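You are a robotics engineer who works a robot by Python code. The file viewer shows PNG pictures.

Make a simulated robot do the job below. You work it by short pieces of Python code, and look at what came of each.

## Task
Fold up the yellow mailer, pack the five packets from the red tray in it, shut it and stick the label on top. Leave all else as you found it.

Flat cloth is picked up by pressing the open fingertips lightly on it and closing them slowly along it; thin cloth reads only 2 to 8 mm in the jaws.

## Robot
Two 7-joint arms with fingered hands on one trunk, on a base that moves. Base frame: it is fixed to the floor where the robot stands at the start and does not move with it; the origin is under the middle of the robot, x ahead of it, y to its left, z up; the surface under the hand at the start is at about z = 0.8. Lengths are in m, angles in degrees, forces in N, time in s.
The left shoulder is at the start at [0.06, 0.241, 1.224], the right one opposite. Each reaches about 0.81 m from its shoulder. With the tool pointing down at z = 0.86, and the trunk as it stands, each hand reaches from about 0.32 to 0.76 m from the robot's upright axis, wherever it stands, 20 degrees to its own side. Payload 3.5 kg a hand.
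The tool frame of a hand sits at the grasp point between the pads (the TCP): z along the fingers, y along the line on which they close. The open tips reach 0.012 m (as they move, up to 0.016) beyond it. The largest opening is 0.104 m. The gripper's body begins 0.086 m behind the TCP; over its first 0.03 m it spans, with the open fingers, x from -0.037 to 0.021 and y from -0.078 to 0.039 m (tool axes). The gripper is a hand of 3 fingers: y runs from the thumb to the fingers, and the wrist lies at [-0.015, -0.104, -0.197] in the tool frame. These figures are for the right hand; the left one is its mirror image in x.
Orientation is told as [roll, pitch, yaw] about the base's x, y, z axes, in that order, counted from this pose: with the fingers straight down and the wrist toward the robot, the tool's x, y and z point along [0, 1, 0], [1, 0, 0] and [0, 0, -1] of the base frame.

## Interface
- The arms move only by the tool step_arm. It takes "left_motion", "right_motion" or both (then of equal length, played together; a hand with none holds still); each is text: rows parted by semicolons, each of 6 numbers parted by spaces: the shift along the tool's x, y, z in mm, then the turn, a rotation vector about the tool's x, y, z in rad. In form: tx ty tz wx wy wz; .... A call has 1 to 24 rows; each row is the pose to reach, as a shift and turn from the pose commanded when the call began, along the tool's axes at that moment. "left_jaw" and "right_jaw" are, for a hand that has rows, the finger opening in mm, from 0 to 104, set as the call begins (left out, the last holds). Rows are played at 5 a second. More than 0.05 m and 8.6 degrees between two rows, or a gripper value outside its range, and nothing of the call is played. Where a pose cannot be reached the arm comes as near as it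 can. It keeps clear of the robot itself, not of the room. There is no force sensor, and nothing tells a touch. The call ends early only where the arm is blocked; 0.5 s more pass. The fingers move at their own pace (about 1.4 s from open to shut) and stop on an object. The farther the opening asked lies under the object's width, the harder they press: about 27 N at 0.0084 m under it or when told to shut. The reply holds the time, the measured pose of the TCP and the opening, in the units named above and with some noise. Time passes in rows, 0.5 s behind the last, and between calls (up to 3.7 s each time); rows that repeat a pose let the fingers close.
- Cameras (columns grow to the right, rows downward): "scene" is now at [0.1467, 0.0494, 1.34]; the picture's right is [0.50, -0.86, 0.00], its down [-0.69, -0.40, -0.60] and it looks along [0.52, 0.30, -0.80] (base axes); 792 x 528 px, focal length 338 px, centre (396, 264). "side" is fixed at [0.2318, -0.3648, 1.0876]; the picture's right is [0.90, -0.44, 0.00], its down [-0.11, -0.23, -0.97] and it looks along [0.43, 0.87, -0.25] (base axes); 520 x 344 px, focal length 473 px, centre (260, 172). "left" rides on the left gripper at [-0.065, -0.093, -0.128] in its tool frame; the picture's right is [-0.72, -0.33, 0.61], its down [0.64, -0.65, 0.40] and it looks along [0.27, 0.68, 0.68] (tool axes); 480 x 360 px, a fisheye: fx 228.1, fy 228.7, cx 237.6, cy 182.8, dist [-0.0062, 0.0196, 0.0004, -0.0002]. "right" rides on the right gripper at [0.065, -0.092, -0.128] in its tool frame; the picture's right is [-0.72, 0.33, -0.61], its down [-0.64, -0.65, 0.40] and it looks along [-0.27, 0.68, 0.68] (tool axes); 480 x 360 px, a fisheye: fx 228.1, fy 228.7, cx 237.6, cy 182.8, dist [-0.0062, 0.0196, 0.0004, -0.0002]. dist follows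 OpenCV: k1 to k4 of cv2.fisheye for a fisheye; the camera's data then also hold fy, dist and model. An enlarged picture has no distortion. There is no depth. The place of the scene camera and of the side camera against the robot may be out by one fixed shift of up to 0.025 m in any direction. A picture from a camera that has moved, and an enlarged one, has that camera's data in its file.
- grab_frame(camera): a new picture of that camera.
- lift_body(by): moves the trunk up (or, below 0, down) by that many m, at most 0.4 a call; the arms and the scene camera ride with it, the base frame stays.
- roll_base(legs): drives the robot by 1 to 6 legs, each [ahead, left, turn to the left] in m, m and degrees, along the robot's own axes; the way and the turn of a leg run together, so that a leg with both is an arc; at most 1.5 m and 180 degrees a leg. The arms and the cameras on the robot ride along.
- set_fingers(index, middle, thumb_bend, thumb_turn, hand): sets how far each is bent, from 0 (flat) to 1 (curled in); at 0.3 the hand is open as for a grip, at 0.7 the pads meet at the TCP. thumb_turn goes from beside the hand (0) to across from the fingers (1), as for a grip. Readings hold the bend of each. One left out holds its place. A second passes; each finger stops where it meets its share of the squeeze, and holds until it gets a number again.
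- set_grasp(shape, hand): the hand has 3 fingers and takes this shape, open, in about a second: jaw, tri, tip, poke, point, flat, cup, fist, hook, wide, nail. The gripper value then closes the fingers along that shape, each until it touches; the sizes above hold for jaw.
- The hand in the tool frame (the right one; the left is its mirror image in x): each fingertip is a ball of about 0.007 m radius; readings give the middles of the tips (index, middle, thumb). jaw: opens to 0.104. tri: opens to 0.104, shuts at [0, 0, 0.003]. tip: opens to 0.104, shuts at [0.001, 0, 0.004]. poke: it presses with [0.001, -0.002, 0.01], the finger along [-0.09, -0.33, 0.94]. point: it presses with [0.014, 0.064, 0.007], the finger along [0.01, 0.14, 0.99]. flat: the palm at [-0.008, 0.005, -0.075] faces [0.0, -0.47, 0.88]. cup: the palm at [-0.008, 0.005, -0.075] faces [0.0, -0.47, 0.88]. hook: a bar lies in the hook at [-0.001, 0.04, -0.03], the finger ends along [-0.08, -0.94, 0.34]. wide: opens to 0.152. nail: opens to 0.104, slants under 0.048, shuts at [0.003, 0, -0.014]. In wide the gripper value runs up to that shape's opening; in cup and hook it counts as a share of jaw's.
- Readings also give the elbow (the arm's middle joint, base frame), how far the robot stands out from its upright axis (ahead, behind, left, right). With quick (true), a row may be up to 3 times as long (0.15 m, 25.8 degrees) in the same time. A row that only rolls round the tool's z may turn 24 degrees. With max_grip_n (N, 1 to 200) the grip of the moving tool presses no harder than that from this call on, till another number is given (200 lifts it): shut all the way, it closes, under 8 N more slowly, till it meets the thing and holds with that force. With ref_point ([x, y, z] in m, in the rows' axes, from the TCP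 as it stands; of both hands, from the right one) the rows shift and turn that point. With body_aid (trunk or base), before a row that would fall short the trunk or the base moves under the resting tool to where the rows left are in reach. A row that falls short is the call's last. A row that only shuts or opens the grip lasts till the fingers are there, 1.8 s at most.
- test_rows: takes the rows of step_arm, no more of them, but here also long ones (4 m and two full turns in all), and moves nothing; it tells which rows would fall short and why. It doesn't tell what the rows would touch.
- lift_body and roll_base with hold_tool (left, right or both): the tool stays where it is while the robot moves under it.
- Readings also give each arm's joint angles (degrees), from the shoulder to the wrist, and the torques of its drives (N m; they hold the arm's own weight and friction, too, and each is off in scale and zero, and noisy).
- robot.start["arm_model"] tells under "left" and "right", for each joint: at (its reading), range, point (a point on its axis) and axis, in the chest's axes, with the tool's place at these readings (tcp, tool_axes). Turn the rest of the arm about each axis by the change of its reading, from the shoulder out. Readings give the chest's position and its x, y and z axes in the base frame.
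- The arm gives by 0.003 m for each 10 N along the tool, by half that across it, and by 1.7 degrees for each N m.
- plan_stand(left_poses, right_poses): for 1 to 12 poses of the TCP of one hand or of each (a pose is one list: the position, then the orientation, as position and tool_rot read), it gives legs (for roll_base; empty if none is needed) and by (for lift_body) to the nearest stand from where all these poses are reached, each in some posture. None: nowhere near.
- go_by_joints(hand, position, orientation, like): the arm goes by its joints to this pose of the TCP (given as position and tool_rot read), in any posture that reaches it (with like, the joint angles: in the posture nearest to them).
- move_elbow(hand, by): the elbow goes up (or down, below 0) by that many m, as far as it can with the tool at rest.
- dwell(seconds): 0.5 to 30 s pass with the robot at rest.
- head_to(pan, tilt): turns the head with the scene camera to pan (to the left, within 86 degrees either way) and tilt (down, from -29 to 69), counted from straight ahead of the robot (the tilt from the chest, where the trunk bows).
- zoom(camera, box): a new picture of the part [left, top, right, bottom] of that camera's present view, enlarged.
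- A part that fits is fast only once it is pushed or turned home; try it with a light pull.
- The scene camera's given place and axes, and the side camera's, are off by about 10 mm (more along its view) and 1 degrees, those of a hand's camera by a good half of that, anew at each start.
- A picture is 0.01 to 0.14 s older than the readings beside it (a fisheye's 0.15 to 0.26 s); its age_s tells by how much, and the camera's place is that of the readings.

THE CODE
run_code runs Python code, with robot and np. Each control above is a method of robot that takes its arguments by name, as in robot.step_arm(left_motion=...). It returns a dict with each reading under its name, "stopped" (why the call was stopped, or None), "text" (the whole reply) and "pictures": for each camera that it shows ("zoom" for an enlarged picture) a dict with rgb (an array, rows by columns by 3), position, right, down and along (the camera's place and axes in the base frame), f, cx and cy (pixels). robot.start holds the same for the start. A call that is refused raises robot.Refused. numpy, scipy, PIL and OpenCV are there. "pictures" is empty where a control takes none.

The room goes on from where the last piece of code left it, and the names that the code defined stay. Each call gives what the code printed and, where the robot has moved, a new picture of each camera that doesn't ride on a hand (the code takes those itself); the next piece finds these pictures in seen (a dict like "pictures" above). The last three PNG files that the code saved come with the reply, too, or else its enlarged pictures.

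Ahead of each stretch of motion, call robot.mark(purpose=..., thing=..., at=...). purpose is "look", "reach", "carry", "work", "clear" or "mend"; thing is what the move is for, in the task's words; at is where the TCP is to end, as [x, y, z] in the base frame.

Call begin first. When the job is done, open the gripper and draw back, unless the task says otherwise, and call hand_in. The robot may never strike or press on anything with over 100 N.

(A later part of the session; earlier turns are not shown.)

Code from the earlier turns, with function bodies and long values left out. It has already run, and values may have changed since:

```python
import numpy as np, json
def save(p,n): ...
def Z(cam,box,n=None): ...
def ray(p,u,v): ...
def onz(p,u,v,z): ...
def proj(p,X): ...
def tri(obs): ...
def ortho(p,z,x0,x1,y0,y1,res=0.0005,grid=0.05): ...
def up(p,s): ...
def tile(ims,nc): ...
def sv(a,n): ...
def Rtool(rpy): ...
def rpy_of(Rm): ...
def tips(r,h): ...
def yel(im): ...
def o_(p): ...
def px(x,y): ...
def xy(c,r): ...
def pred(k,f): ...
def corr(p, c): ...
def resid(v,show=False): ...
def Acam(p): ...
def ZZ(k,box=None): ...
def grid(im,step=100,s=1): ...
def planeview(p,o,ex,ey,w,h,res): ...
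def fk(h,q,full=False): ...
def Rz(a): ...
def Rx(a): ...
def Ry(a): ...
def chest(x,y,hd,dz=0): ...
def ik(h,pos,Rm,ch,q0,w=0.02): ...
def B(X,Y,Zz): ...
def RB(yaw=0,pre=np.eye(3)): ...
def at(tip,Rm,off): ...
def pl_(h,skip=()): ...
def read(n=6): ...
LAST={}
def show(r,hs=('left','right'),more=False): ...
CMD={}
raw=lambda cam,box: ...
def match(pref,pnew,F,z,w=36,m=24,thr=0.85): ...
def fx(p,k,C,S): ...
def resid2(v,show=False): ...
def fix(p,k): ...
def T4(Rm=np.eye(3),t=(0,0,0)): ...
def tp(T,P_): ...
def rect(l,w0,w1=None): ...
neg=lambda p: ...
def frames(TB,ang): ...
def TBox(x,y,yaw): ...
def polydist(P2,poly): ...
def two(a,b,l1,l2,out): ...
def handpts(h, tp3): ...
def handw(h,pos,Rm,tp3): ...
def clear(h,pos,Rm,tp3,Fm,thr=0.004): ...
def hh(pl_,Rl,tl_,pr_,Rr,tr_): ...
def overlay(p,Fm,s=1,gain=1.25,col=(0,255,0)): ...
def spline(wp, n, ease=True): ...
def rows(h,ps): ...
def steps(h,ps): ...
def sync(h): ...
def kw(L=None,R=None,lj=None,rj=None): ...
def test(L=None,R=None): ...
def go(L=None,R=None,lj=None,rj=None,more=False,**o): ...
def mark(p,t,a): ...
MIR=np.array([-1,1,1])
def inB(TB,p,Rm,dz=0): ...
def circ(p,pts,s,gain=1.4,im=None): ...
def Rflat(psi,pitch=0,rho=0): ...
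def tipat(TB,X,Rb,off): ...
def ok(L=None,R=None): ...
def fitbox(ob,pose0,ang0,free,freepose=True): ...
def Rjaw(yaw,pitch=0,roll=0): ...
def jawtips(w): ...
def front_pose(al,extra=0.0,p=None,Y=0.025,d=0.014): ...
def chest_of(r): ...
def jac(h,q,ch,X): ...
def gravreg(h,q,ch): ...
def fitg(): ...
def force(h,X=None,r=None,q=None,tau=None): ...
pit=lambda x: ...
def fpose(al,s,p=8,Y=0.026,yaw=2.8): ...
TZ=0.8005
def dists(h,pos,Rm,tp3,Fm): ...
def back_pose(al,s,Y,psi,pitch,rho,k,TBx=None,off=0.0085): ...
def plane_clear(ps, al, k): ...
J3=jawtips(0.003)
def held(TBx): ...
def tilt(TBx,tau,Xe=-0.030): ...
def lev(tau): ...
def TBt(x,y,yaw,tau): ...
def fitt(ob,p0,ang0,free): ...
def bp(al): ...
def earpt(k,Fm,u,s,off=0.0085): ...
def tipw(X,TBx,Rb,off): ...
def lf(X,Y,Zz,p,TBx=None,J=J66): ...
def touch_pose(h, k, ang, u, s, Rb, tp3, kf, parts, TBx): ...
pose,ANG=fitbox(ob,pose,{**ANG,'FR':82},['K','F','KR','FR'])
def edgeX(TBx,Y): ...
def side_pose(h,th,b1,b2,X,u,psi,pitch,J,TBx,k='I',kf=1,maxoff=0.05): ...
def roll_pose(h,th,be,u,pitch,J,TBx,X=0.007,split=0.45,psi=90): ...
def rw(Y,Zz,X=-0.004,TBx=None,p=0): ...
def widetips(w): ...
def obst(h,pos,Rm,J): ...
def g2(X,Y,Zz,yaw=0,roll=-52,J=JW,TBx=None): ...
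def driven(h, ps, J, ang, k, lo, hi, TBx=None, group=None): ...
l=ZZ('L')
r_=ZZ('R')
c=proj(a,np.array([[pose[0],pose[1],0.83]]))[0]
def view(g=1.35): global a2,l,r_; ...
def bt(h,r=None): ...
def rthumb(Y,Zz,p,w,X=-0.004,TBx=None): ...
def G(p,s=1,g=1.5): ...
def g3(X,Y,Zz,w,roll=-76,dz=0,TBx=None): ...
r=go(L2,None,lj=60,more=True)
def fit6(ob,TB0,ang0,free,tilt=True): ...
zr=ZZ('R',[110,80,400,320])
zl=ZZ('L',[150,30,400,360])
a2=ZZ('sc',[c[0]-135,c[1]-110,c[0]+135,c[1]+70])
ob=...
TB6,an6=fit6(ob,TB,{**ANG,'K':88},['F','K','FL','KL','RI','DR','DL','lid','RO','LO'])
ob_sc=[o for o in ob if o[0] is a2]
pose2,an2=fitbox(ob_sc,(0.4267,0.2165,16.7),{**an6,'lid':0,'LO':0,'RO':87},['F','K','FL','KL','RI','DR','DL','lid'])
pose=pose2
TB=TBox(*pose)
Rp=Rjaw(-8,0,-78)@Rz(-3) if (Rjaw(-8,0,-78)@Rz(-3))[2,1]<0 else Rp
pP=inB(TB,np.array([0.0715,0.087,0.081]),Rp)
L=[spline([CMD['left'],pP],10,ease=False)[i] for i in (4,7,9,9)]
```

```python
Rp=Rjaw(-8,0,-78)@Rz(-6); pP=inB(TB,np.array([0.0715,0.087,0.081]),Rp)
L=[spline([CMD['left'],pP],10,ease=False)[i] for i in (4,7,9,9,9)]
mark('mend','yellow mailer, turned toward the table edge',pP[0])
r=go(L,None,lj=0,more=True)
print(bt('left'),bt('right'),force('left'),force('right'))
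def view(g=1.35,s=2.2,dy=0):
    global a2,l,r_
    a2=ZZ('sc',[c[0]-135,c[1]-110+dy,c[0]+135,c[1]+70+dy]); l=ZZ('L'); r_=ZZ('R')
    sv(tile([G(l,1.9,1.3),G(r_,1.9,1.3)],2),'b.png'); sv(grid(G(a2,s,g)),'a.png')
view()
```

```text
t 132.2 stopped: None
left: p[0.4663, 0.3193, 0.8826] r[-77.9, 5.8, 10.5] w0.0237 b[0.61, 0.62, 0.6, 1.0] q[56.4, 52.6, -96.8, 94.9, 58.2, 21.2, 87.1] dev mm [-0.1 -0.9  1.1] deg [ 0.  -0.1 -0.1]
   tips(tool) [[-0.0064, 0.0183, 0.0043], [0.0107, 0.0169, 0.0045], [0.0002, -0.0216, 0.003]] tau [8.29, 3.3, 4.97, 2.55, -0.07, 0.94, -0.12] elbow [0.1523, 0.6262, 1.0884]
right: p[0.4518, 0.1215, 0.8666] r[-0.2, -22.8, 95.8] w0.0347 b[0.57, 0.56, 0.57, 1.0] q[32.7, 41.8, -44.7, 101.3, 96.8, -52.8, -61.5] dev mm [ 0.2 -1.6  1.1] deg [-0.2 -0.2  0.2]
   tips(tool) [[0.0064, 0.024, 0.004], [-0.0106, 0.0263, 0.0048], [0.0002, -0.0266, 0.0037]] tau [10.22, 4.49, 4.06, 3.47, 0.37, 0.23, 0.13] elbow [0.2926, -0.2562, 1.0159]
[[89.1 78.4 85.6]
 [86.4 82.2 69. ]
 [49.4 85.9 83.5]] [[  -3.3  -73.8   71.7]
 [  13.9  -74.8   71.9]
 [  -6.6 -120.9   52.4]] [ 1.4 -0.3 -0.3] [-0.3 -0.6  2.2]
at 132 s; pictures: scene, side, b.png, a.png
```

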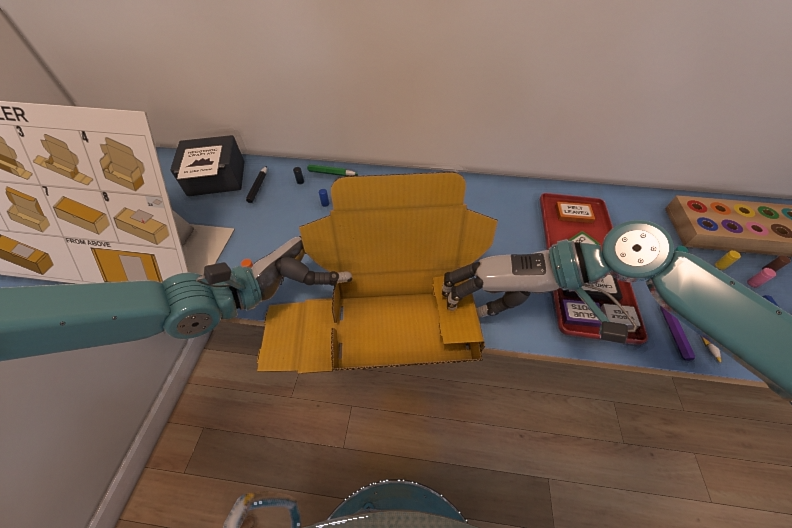

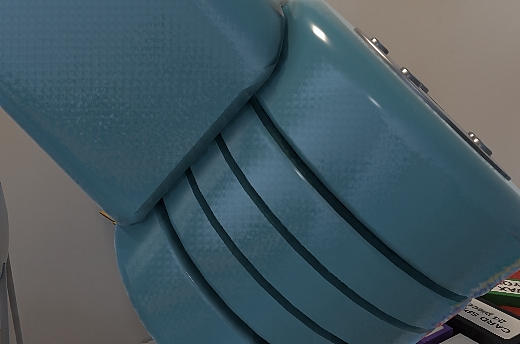

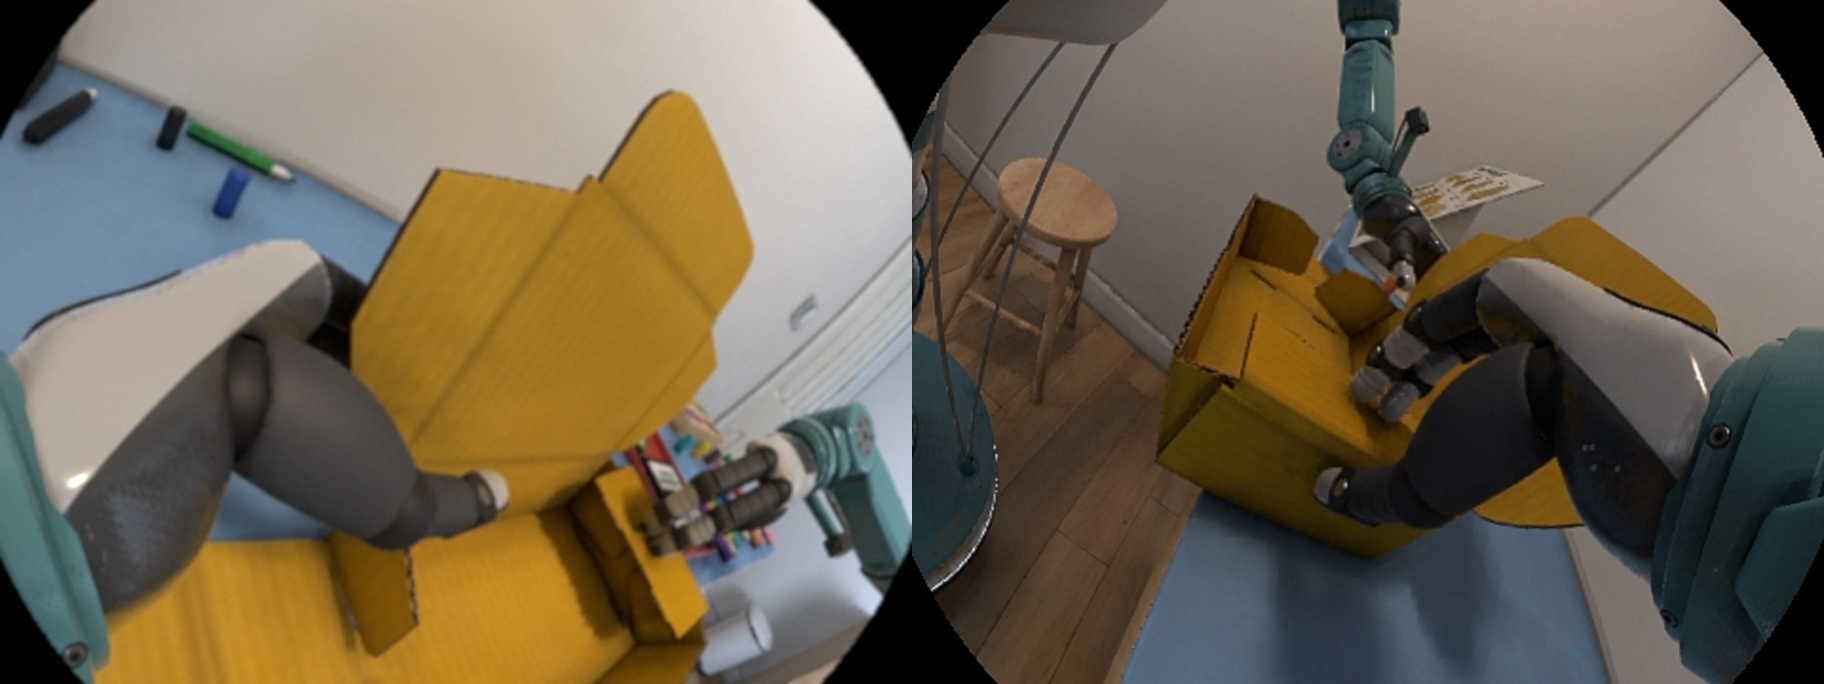

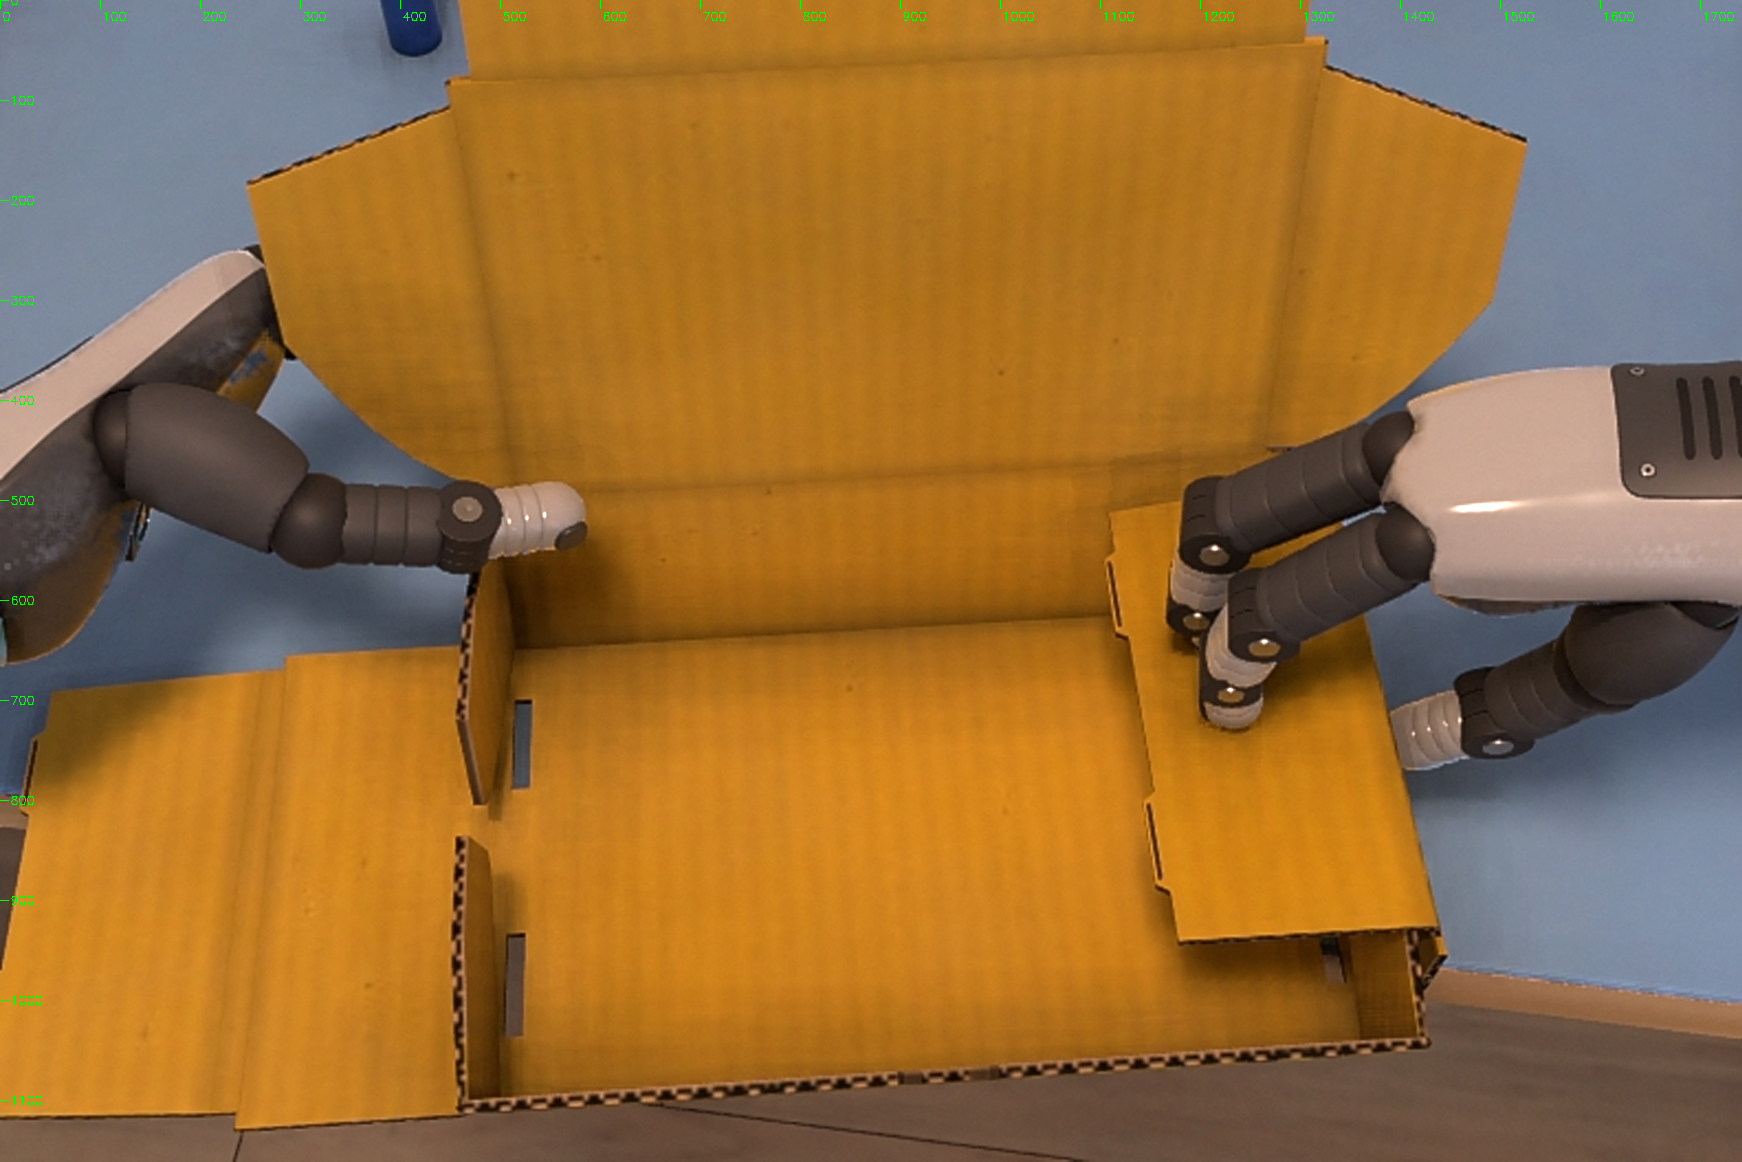

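```python
view(); zl=ZZ('L',[150,130,350,330]); sv(G(zl,2,1.5),'b.png')
```

```text
at 133 s; pictures: a.png, b.png
```

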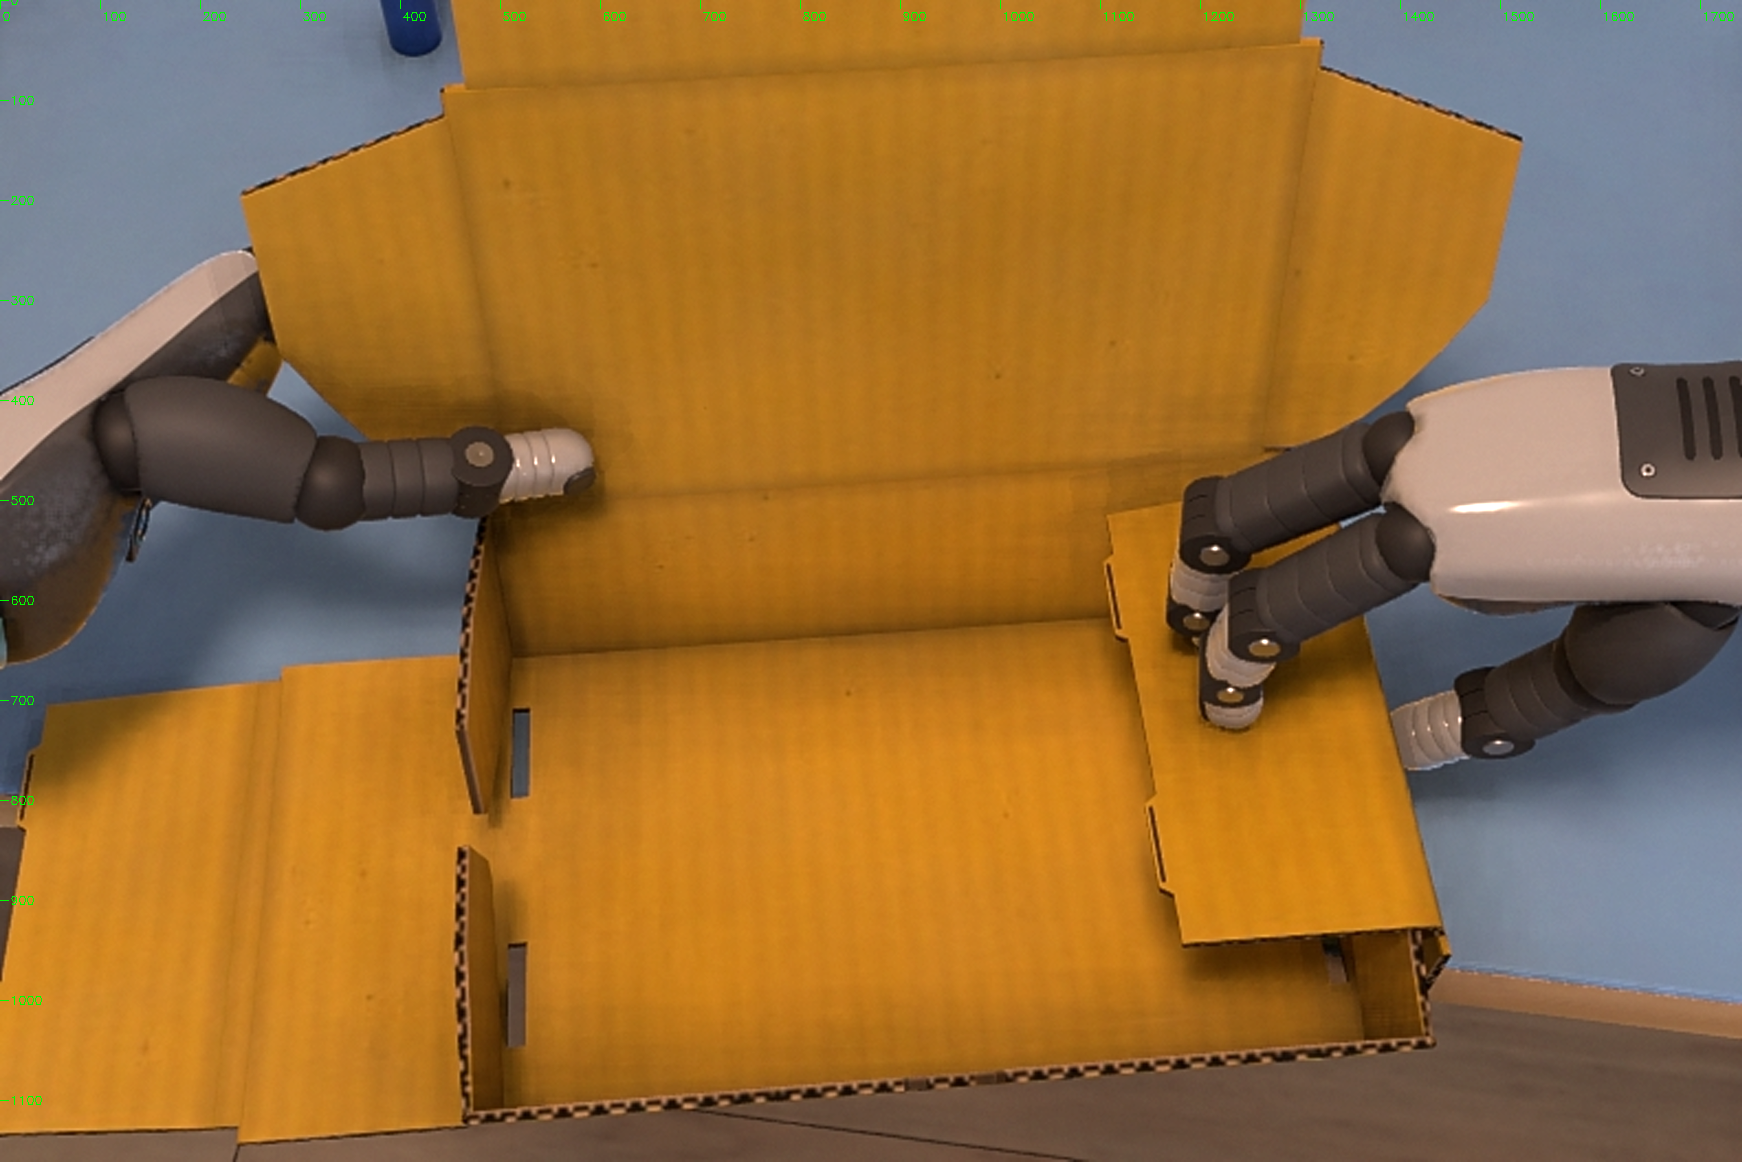

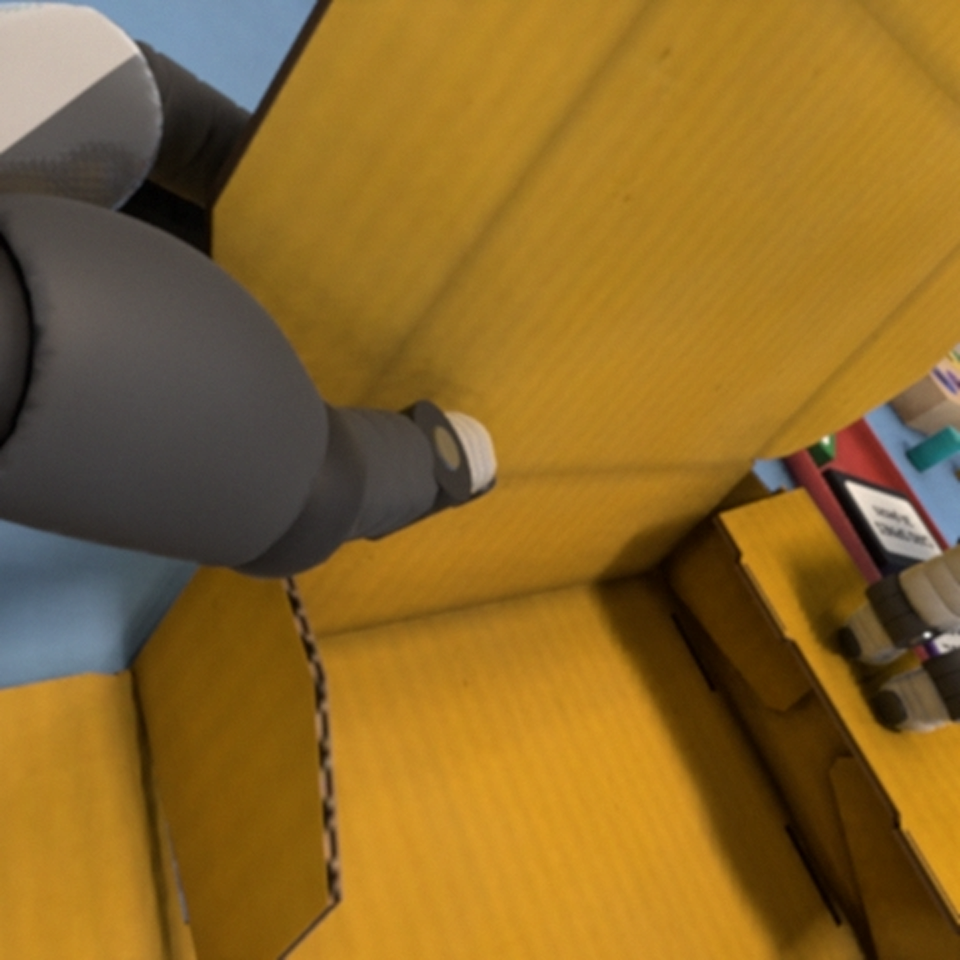

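```python
piv=tp(TB,[0,-0.1,0])
def rotT(T,deg,piv):
    M=T4(Rz(deg)); M[:3,3]=piv-Rz(deg)@piv; return M@T
TBn=rotT(TB,0.7,piv); loc=tp(np.linalg.inv(TBn),CMD['left'][0]); print(loc)
L=[]
for t_ in (0.12,0.35,0.62,0.85,0.97,1):
    Tt=rotT(TBn,-12.9*t_,piv); L.append(inB(Tt,loc+[0,0,0.0005],Rjaw(-8.7+8.7*t_,0,-78)@Rz(-6)))
print(ok(L,None),obst('left',*L[-1],J3),[round(edgeX(Tt,Y),4) for Y in(-0.108,0.108,0.2)])
mark('mend','yellow mailer, turned toward the table edge',L[-1][0])
r=go(L,None,more=True)
print(force('left'),force('right'))
view()
```

```text
[0.07377924 0.08611253 0.081     ]
True {'orange cap': 54, 'blue cap': 132, 'card': 61} [-0.0362, -0.0405, -0.0423]
t 135.1 stopped: None
left: p[0.5105, 0.3111, 0.8819] r[-77.8, 6.1, 6.2] w0.0009 b[0.69, 0.69, 0.7, 1.0] q[67.6, 44.1, -107.5, 82.5, 49.0, 26.4, 104.3] dev mm [-0.2 -1.3 -0.1] deg [ 0.1  0.2 -0.2]
   tips(tool) [[-0.0144, 0.0077, 0.0036], [0.0112, 0.0095, 0.0029], [-0.0018, -0.0029, 0.0021]] tau [11.12, 1.85, 6.03, 1.47, 0.32, 1.03, -0.01] elbow [0.2033, 0.6019, 1.1005]
right: p[0.4521, 0.1215, 0.8669] r[-0.2, -22.8, 95.7] w0.035 b[0.57, 0.56, 0.57, 1.0] q[32.7, 41.9, -44.7, 101.3, 96.8, -52.7, -61.5] dev mm [ 0.5 -1.6  1.4] deg [-0.2 -0.2  0.1]
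   tips(tool) [[0.0064, 0.024, 0.004], [-0.0106, 0.0263, 0.0048], [0.0002, -0.0266, 0.0037]] tau [9.39, 4.41, 3.93, 3.57, 0.36, -0.22, 0.25] elbow [0.2926, -0.2562, 1.0159]
[-0.9  0.3 -0.9] [1.3 0.5 2.2]
at 135 s; pictures: scene, side, b.png, a.png
```

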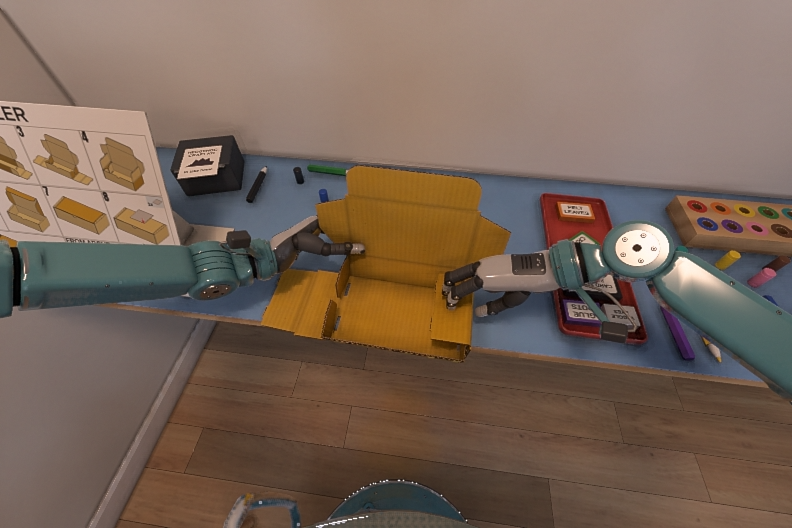

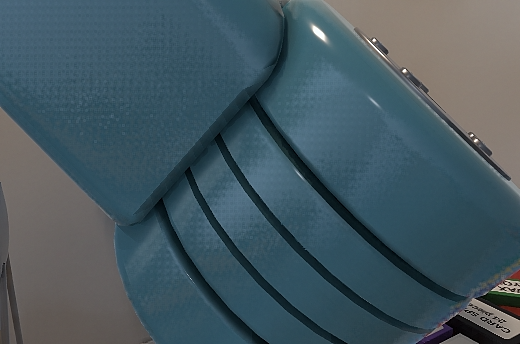

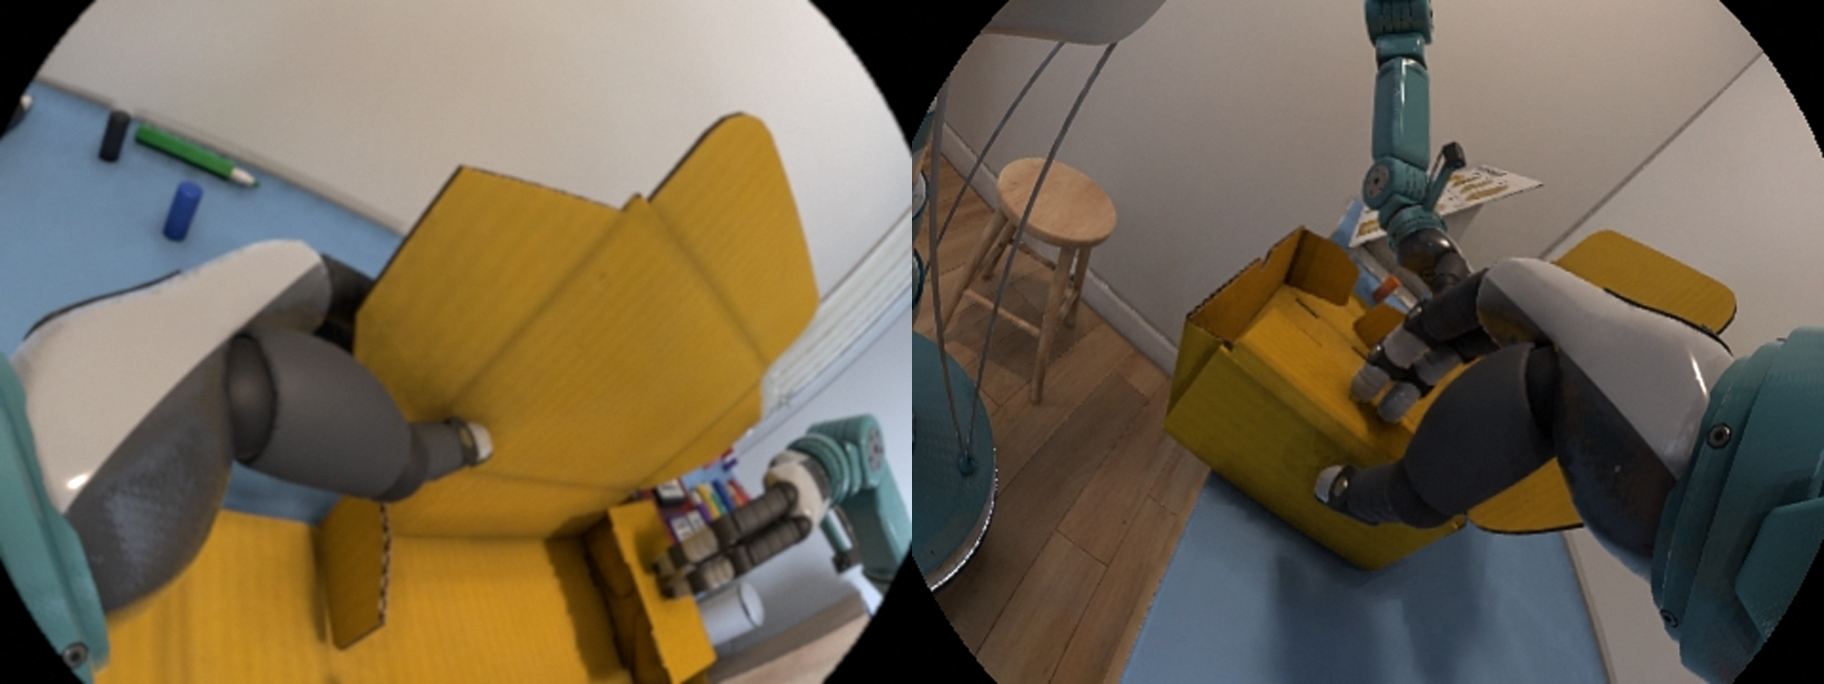

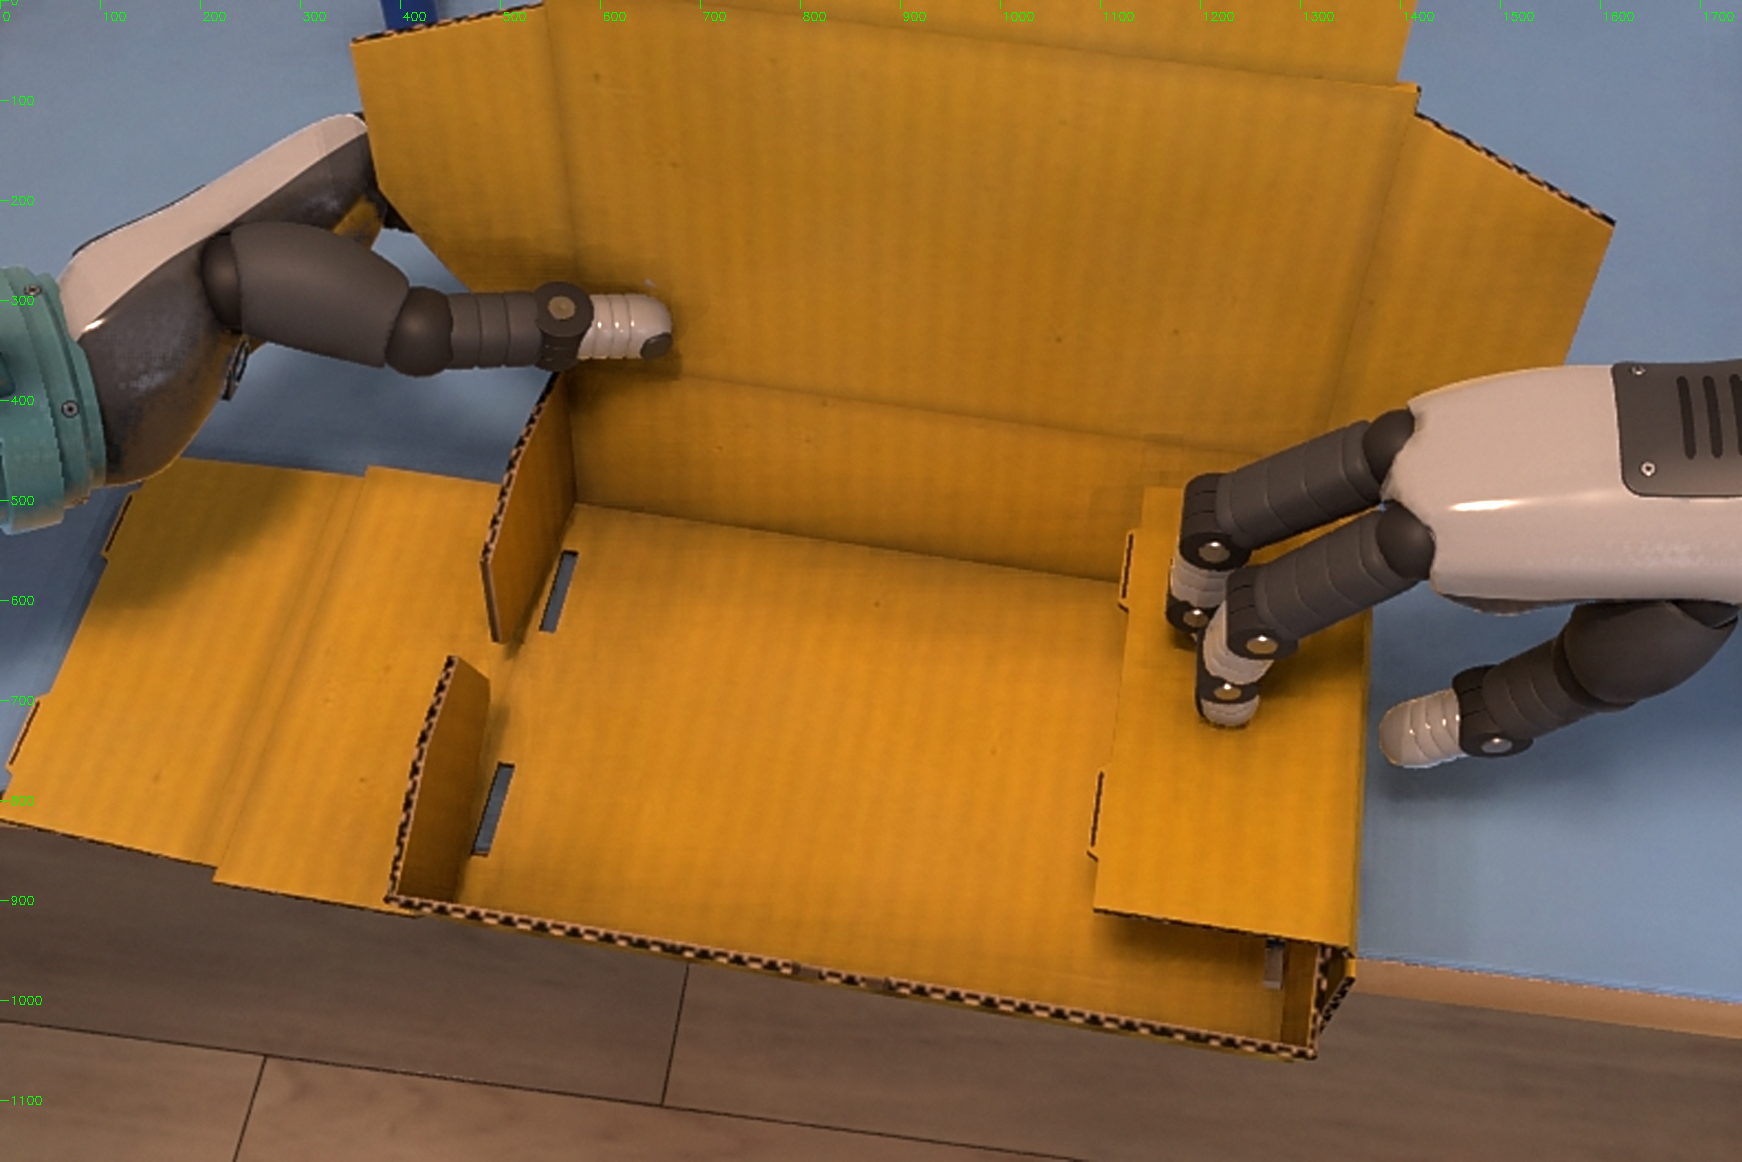

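```python
ob=[(a2,2.2,559,591,'base',(0.0335,0.101)),(a2,2.2,492,809,'base',(-0.0335,0.101)),(a2,2.2,577,502,'base',(0.062,0.1045)),(a2,2.2,1313,1055,'F',(0.057,0.1045,0)),(a2,2.2,390,899,'F',(0.057,-0.1045,0)),
(a2,2.2,1094,908,'RI',(0.0545,-0.058,0)),(a2,2.2,498,640,'KL',(0.0595,-0.006,0)),(a2,2.2,453,658,'FL',(0.0595,0.04,0)),(a2,2.2,1615,225,'DR',(0.0485,0.1)),(a2,2.2,214,880,'LO',(0.057,0.065)),(a2,2.2,352,42,'DL',(0.0485,-0.1)),(a2,2.2,1419,91,'lid',(0.124,-0.0965)),(a2,2.2,369,466,'LO',(0.057,-0.065)),(a2,2.2,1354,980,'RO',(0.057,-0.065,-0.0015))]
pose,an2=fitbox(ob,(0.448,0.222,3),ANG,['F','K','FL','KL','RI','DR','DL','lid','RO'])
ANG.update(an2); TB=TBox(*pose); iT=np.linalg.inv(TB); print(bt('left'),bt('right'),[round(edgeX(TB,Y),4) for Y in(-0.108,0.108,0.2)])
def g4(X,Y,Zz,w,spin=3,roll=-76,yaw=0,TBx=None):
    return tipat(TB if TBx is None else TBx,(X,Y,Zz),Rjaw(yaw,0,roll)@Rz(spin),widetips(w)[2]*MIR)
for w,X,Y,Zz,an in ((0.112,-0.042,0.099,0.0705,dict(K=79,lid=0)),(0.100,-0.034,0.098,0.066,dict(F=77,K=84,lid=0)),(0.088,-0.027,0.097,0.061,dict(F=84,K=88,lid=0)),(0.076,-0.019,0.097,0.056,dict(F=91,K=91,lid=0))):
    ps=g4(X,Y,Zz,w); J=widetips(w)
    print(w,np.round(np.array([tp(iT,ps[0]+ps[1]@(j*MIR)) for j in J])*1000).tolist(),clear('left',*ps,J,frames(TB,{**ANG,**an}),0.004),obst('left',*ps,J))
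```

```text
pose [0.4462 0.2252 3.4362] {'F': 68.7, 'FR': 98.0, 'FL': 88.4, 'K': 79.1, 'lid': 5.9, 'DR': 7.7, 'KR': 98.0, 'KL': 85.4, 'RO': 85.7, 'RS': 45.0, 'RI': 59.8, 'DL': 1.0, 'LO': 0.0} res [0.9 0.7 2.  1.1 1.  0.8 0.4 0.9 1.8 1.1 2.2 1.8 2.3 1.6]
[[78.7 75.8 93.8]
 [77.5 81.8 68.9]
 [66.7 79.3 83. ]] [[  -7.7  -80.4   72. ]
 [   9.2  -77.4   72.2]
 [   0.4 -126.9   52.7]] [-0.0348, -0.0456, -0.0502]
0.112 [[85.0, 95.0, 83.0], [87.0, 99.0, 66.0], [-42.0, 99.0, 70.0]] ['FL/thumb:2', 'lid/index:-4', 'lid/middle:2', 'DL/index1:0', 'DL/index:-8', 'DL/middle:1'] {'orange cap': 62, 'blue cap': 151, 'card': 63}
0.1 [[81.0, 95.0, 78.0], [83.0, 98.0, 61.0], [-34.0, 98.0, 66.0]] ['FL/thumb:1', 'lid/index:-1', 'DL/index1:-7', 'DL/index:-10'] {'orange cap': 58, 'blue cap': 151, 'card': 60}
0.088 [[76.0, 94.0, 72.0], [78.0, 97.0, 55.0], [-27.0, 97.0, 61.0]] ['K/middle:4', 'FL/thumb:-0', 'lid/index:1', 'DL/index1:-3', 'DL/index:-4'] {'orange cap': 55, 'blue cap': 151, 'card': 58}
0.076 [[72.0, 94.0, 66.0], [74.0, 97.0, 50.0], [-19.0, 97.0, 56.0]] ['K/index:3', 'K/middle:2', 'FL/thumb:-0', 'lid/index:1', 'DL/index1:4', 'DL/index:1'] {'orange cap': 51, 'blue cap': 150, 'card': 55}
at 135 s; pictures: none, as the robot has not moved
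```

```python
for spin,roll in((-6,-80),(-10,-80)):
  print(spin)
  for w,X,Y,Zz,an in ((0.112,-0.042,0.099,0.0705,dict(K=78,lid=1)),(0.100,-0.034,0.098,0.066,dict(F=77,K=82,lid=1)),(0.088,-0.027,0.097,0.061,dict(F=84,K=86,lid=1)),(0.076,-0.019,0.097,0.056,dict(F=91,K=91,lid=1))):
    ps=g4(X,Y,Zz,w,spin,roll); J=widetips(w)
    print(w,np.round(np.array([tp(iT,ps[0]+ps[1]@(j*MIR)) for j in J])*1000).tolist(),clear('left',*ps,J,frames(TB,{**ANG,**an}),0.004),obst('left',*ps,J))
```

```text
-6
0.112 [[85.0, 100.0, 63.0], [84.0, 102.0, 46.0], [-42.0, 99.0, 70.0]] ['K/index:2', 'K/middle:3', 'FL/thumb:1', 'KL/index:4', 'KL/middle:3', 'lid/index:1', 'DL/index:-8'] {'orange cap': 58, 'blue cap': 149, 'card': 62}
0.1 [[81.0, 99.0, 60.0], [80.0, 101.0, 43.0], [-34.0, 98.0, 66.0]] ['K/index:-0', 'K/middle:2', 'FL/thumb:0', 'KL/index:1', 'KL/middle:3', 'lid/index:1', 'DL/index:-4'] {'orange cap': 55, 'blue cap': 150, 'card': 59}
0.088 [[76.0, 97.0, 56.0], [75.0, 99.0, 39.0], [-27.0, 97.0, 61.0]] ['K/index:-0', 'K/middle:1', 'FL/thumb:-1', 'KL/index:-0', 'KL/middle:2', 'lid/index:1', 'DL/index:0'] {'orange cap': 53, 'blue cap': 150, 'card': 57}
0.076 [[72.0, 97.0, 52.0], [72.0, 99.0, 35.0], [-19.0, 97.0, 56.0]] ['K/index:1', 'K/middle:0', 'FL/thumb:-1', 'KL/index:2', 'KL/middle:2', 'lid/index:3'] {'orange cap': 49, 'blue cap': 150, 'card': 55}
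-10
0.112 [[84.0, 101.0, 54.0], [82.0, 103.0, 38.0], [-42.0, 99.0, 70.0]] ['K/index:-1', 'K/middle:2', 'FL/thumb:1', 'KL/index:-1', 'KL/middle:2', 'lid/index:2', 'DL/index:-1'] {'orange cap': 59, 'blue cap': 150, 'card': 64}
0.1 [[80.0, 100.0, 52.0], [79.0, 102.0, 35.0], [-34.0, 98.0, 66.0]] ['K/index:-1', 'K/middle:2', 'FL/thumb:0', 'KL/index:-1', 'KL/middle:2', 'lid/index:3', 'DL/index:1'] {'orange cap': 56, 'blue cap': 151, 'card': 61}
0.088 [[76.0, 99.0, 49.0], [74.0, 101.0, 32.0], [-27.0, 97.0, 61.0]] ['K/index:-0', 'K/middle:-0', 'FL/thumb:-1', 'KL/index:-0', 'KL/middle:0'] {'orange cap': 54, 'blue cap': 151, 'card': 59}
0.076 [[72.0, 98.0, 46.0], [70.0, 100.0, 29.0], [-19.0, 97.0, 56.0]] ['K/index:1', 'K/middle:-2', 'FL/thumb:-1', 'KL/index:1', 'KL/middle:-0'] {'orange cap': 51, 'blue cap': 151, 'card': 57}
at 135 s; pictures: none, as the robot has not moved
```

```python
pH=g4(-0.043,0.099,0.0765,0.116,-8,-80,-3)
base_=spline([CMD['left'],pH],100,ease=False)
fr=[0.03,0.09,0.17,0.27,0.39,0.52,0.66,0.79,0.9,0.97,1.0]
L=[base_[int(f*100)-1] for f in fr]
for i,p_ in enumerate(L):
    w=min(0.116,0.003+0.05*(0.26+0.2*(i+1)))
    print(round(w,3),np.round(np.array([tp(iT,p_[0]+p_[1]@(j*MIR)) for j in widetips(w)])*1000).tolist(),clear('left',*p_,widetips(w),frames(TB,{**ANG,'K':77,'lid':1}),0.003))
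print(ok(L,None))
```

```text
0.026 [[89.0, 80.0, 84.0], [88.0, 82.0, 67.0], [47.0, 80.0, 83.0]] ['lid/index:-2', 'lid/middle:1', 'DL/index:2']
0.036 [[91.0, 81.0, 83.0], [90.0, 83.0, 66.0], [39.0, 80.0, 82.0]] ['lid/index:0']
0.046 [[92.0, 82.0, 81.0], [91.0, 85.0, 64.0], [31.0, 81.0, 82.0]] ['lid/index:2', 'DL/index1:2']
0.056 [[92.0, 83.0, 79.0], [91.0, 86.0, 62.0], [21.0, 83.0, 81.0]] ['lid/index:3', 'DL/index1:1']
0.066 [[92.0, 85.0, 77.0], [91.0, 87.0, 60.0], [10.0, 85.0, 80.0]] ['lid/index:2', 'DL/index1:-1']
0.076 [[90.0, 86.0, 74.0], [89.0, 89.0, 57.0], [-1.0, 87.0, 79.0]] ['lid/index:2', 'DL/index1:-2', 'DL/index:2']
0.086 [[89.0, 88.0, 71.0], [88.0, 90.0, 54.0], [-12.0, 90.0, 78.0]] ['lid/index:-0', 'DL/index1:-5', 'DL/index:-4']
0.096 [[88.0, 89.0, 68.0], [86.0, 91.0, 52.0], [-23.0, 92.0, 77.0]] ['K/middle:3', 'lid/index:-3', 'DL/index1:-8', 'DL/index:-9']
0.106 [[87.0, 91.0, 66.0], [86.0, 93.0, 49.0], [-33.0, 95.0, 77.0]] ['K/middle:3', 'KL/middle:3', 'lid/index:-2', 'DL/index1:-5', 'DL/index:-10']
0.116 [[89.0, 94.0, 65.0], [88.0, 96.0, 48.0], [-42.0, 98.0, 77.0]] ['lid/index:0', 'DL/index1:-3', 'DL/index:-10']
0.116 [[88.0, 94.0, 64.0], [86.0, 96.0, 47.0], [-43.0, 99.0, 77.0]] ['lid/index:-1', 'DL/index1:-2', 'DL/index:-9']
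True
at 135 s; pictures: scene, side
```

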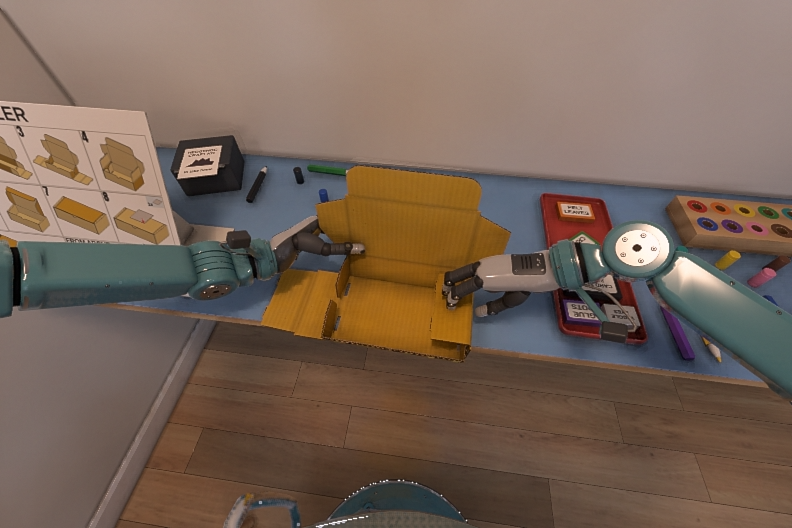

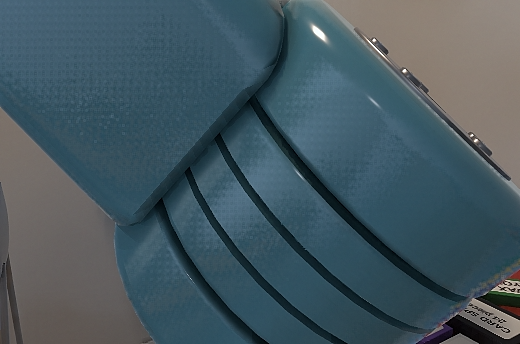

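```python
pH=g4(-0.043,0.099,0.076,0.116,-13,-80,-3)
pM=g4(0.012,0.090,0.075,0.066,-13,-80,-2)
base_=spline([CMD['left'],pM,pH],100,ease=False)
fr=[0.04,0.12,0.22,0.34,0.46,0.58,0.70,0.81,0.91,0.97,1.0]
L=[base_[int(f*100)-1] for f in fr]
for i,p_ in enumerate(L):
    w=min(0.116,0.003+0.05*(0.26+0.2*(i+1)))
    print(round(w,3),np.round(np.array([tp(iT,p_[0]+p_[1]@(j*MIR)) for j in widetips(w)])*1000).tolist(),clear('left',*p_,widetips(w),frames(TB,{**ANG,'K':77,'lid':1}),0.003))
print(ok(L,None),obst('left',*pH,widetips(0.116)))
for w,X,Y,Zz,an in ((0.116,-0.043,0.099,0.0705,dict(K=78,lid=1)),(0.100,-0.034,0.098,0.066,dict(F=77,K=82,lid=1)),(0.088,-0.027,0.097,0.061,dict(F=84,K=86,lid=1)),(0.076,-0.018,0.097,0.056,dict(F=91,K=91,lid=1))):
    ps=g4(X,Y,Zz,w,-13,-80,-3); J=widetips(w)
    print(w,np.round(np.array([tp(iT,ps[0]+ps[1]@(j*MIR)) for j in J])*1000).tolist(),clear('left',*ps,J,frames(TB,{**ANG,**an}),0.004),obst('left',*ps,J))
```

```text
0.026 [[89.0, 80.0, 83.0], [88.0, 83.0, 66.0], [48.0, 80.0, 82.0]] ['lid/index:-1', 'lid/middle:1']
0.036 [[92.0, 82.0, 79.0], [91.0, 85.0, 62.0], [41.0, 82.0, 80.0]] ['lid/index:3']
0.046 [[94.0, 85.0, 74.0], [93.0, 87.0, 57.0], [33.0, 84.0, 78.0]] []
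0.056 [[95.0, 87.0, 69.0], [93.0, 89.0, 52.0], [24.0, 87.0, 76.0]] []
0.066 [[95.0, 88.0, 64.0], [92.0, 90.0, 47.0], [14.0, 89.0, 75.0]] []
0.076 [[95.0, 90.0, 61.0], [92.0, 92.0, 44.0], [4.0, 91.0, 75.0]] []
0.086 [[92.0, 91.0, 58.0], [89.0, 93.0, 41.0], [-8.0, 93.0, 74.0]] []
0.096 [[90.0, 92.0, 55.0], [87.0, 94.0, 39.0], [-20.0, 94.0, 74.0]] ['K/index:2', 'DL/index1:1', 'DL/index:-2']
0.106 [[88.0, 93.0, 54.0], [85.0, 95.0, 37.0], [-32.0, 96.0, 75.0]] ['K/index:-1', 'KL/index:0', 'lid/index:2', 'DL/index1:2', 'DL/index:-3']
0.116 [[88.0, 96.0, 53.0], [86.0, 98.0, 36.0], [-41.0, 99.0, 76.0]] ['K/index:-0', 'KL/index:0', 'lid/index:3', 'DL/index:-2']
0.116 [[86.0, 96.0, 53.0], [83.0, 98.0, 36.0], [-43.0, 99.0, 76.0]] ['K/index:-3', 'K/middle:3', 'KL/index:-2', 'KL/middle:3', 'lid/index:1', 'DL/index:-2']
True {'orange cap': 56, 'blue cap': 150, 'card': 58}
0.116 [[86.0, 96.0, 47.0], [83.0, 98.0, 30.0], [-43.0, 99.0, 70.0]] ['K/index:-0', 'FL/thumb:1', 'KL/index:-0', 'DL/index:2'] {'orange cap': 54, 'blue cap': 150, 'card': 56}
0.1 [[80.0, 95.0, 46.0], [77.0, 97.0, 29.0], [-34.0, 98.0, 66.0]] ['K/index:-2', 'K/middle:1', 'FL/thumb:0', 'KL/index:-2', 'KL/middle:1', 'DL/index:4'] {'orange cap': 51, 'blue cap': 152, 'card': 54}
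0.088 [[75.0, 94.0, 44.0], [72.0, 96.0, 27.0], [-27.0, 97.0, 61.0]] ['K/index:-1', 'K/middle:-2', 'FL/thumb:-1', 'KL/index:-1', 'KL/middle:-0'] {'orange cap': 49, 'blue cap': 153, 'card': 52}
0.076 [[72.0, 94.0, 41.0], [69.0, 96.0, 25.0], [-18.0, 97.0, 56.0]] ['K/index:1', 'K/middle:-2', 'FL/thumb:0', 'KL/index:2', 'KL/middle:-0'] {'orange cap': 45, 'blue cap': 152, 'card': 49}
at 135 s; pictures: scene, side
```

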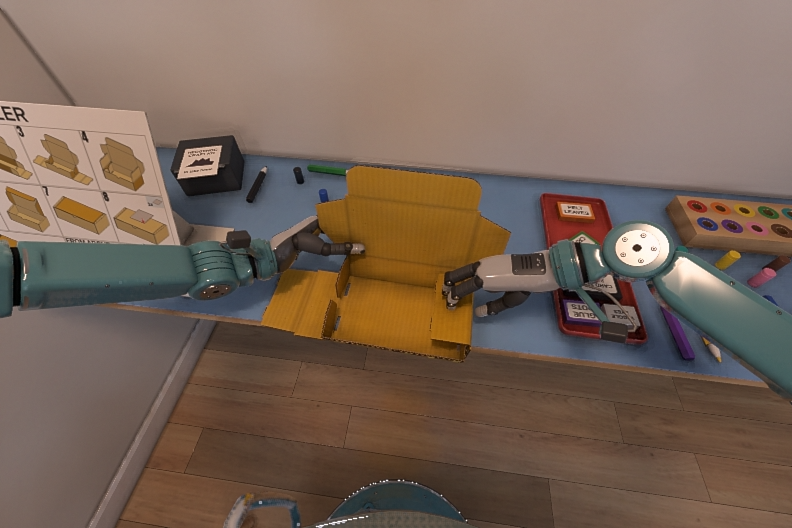

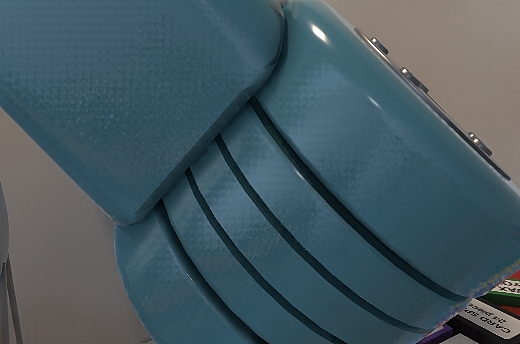

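```python
pH=g4(-0.041,0.099,0.0755,0.116,-13,-80,-3)
base_=spline([CMD['left'],pM,pH],100,ease=False); L=[base_[int(f*100)-1] for f in fr]
mark('reach','front left ear and back wall of the yellow mailer',pH[0])
r=go(L,None,lj=116,more=True)
print(bt('left'),force('left'),force('right'))
view()
```

```text
t 137.8 stopped: None
left: p[0.464, 0.3233, 0.8625] r[-79.9, 12.7, 2.8] w0.1157 b[0.28, 0.27, 0.14, 0.97] q[68.6, 47.3, -114.4, 84.5, 45.0, 31.1, 111.9] dev mm [ 0.2 -1.6  1.1] deg [-0.1 -0.1  0.1]
   tips(tool) [[-0.0057, 0.0634, -0.0013], [0.0112, 0.0645, 0.0005], [0.0001, -0.0651, -0.0008]] tau [9.75, 2.11, 4.94, 1.41, 0.09, 0.87, -0.08] elbow [0.1932, 0.6169, 1.1068]
right: p[0.4518, 0.1213, 0.8667] r[-0.2, -22.8, 95.8] w0.0346 b[0.57, 0.56, 0.57, 1.0] q[32.7, 41.9, -44.7, 101.3, 96.8, -52.8, -61.5] dev mm [ 0.2 -1.8  1.2] deg [-0.2 -0.2  0.2]
   tips(tool) [[0.0064, 0.024, 0.004], [-0.0108, 0.0254, 0.003], [0.0002, -0.0266, 0.0037]] tau [10.96, 4.78, 4.23, 3.33, 0.38, 0.24, 0.27] elbow [0.2926, -0.2562, 1.0159]
[[ 86.8  96.5  53.8]
 [ 84.1  97.7  37. ]
 [-39.9  98.4  76.4]] [0.1 0.4 0. ] [-0.4  0.3  1.3]
at 138 s; pictures: scene, side, b.png, a.png
```

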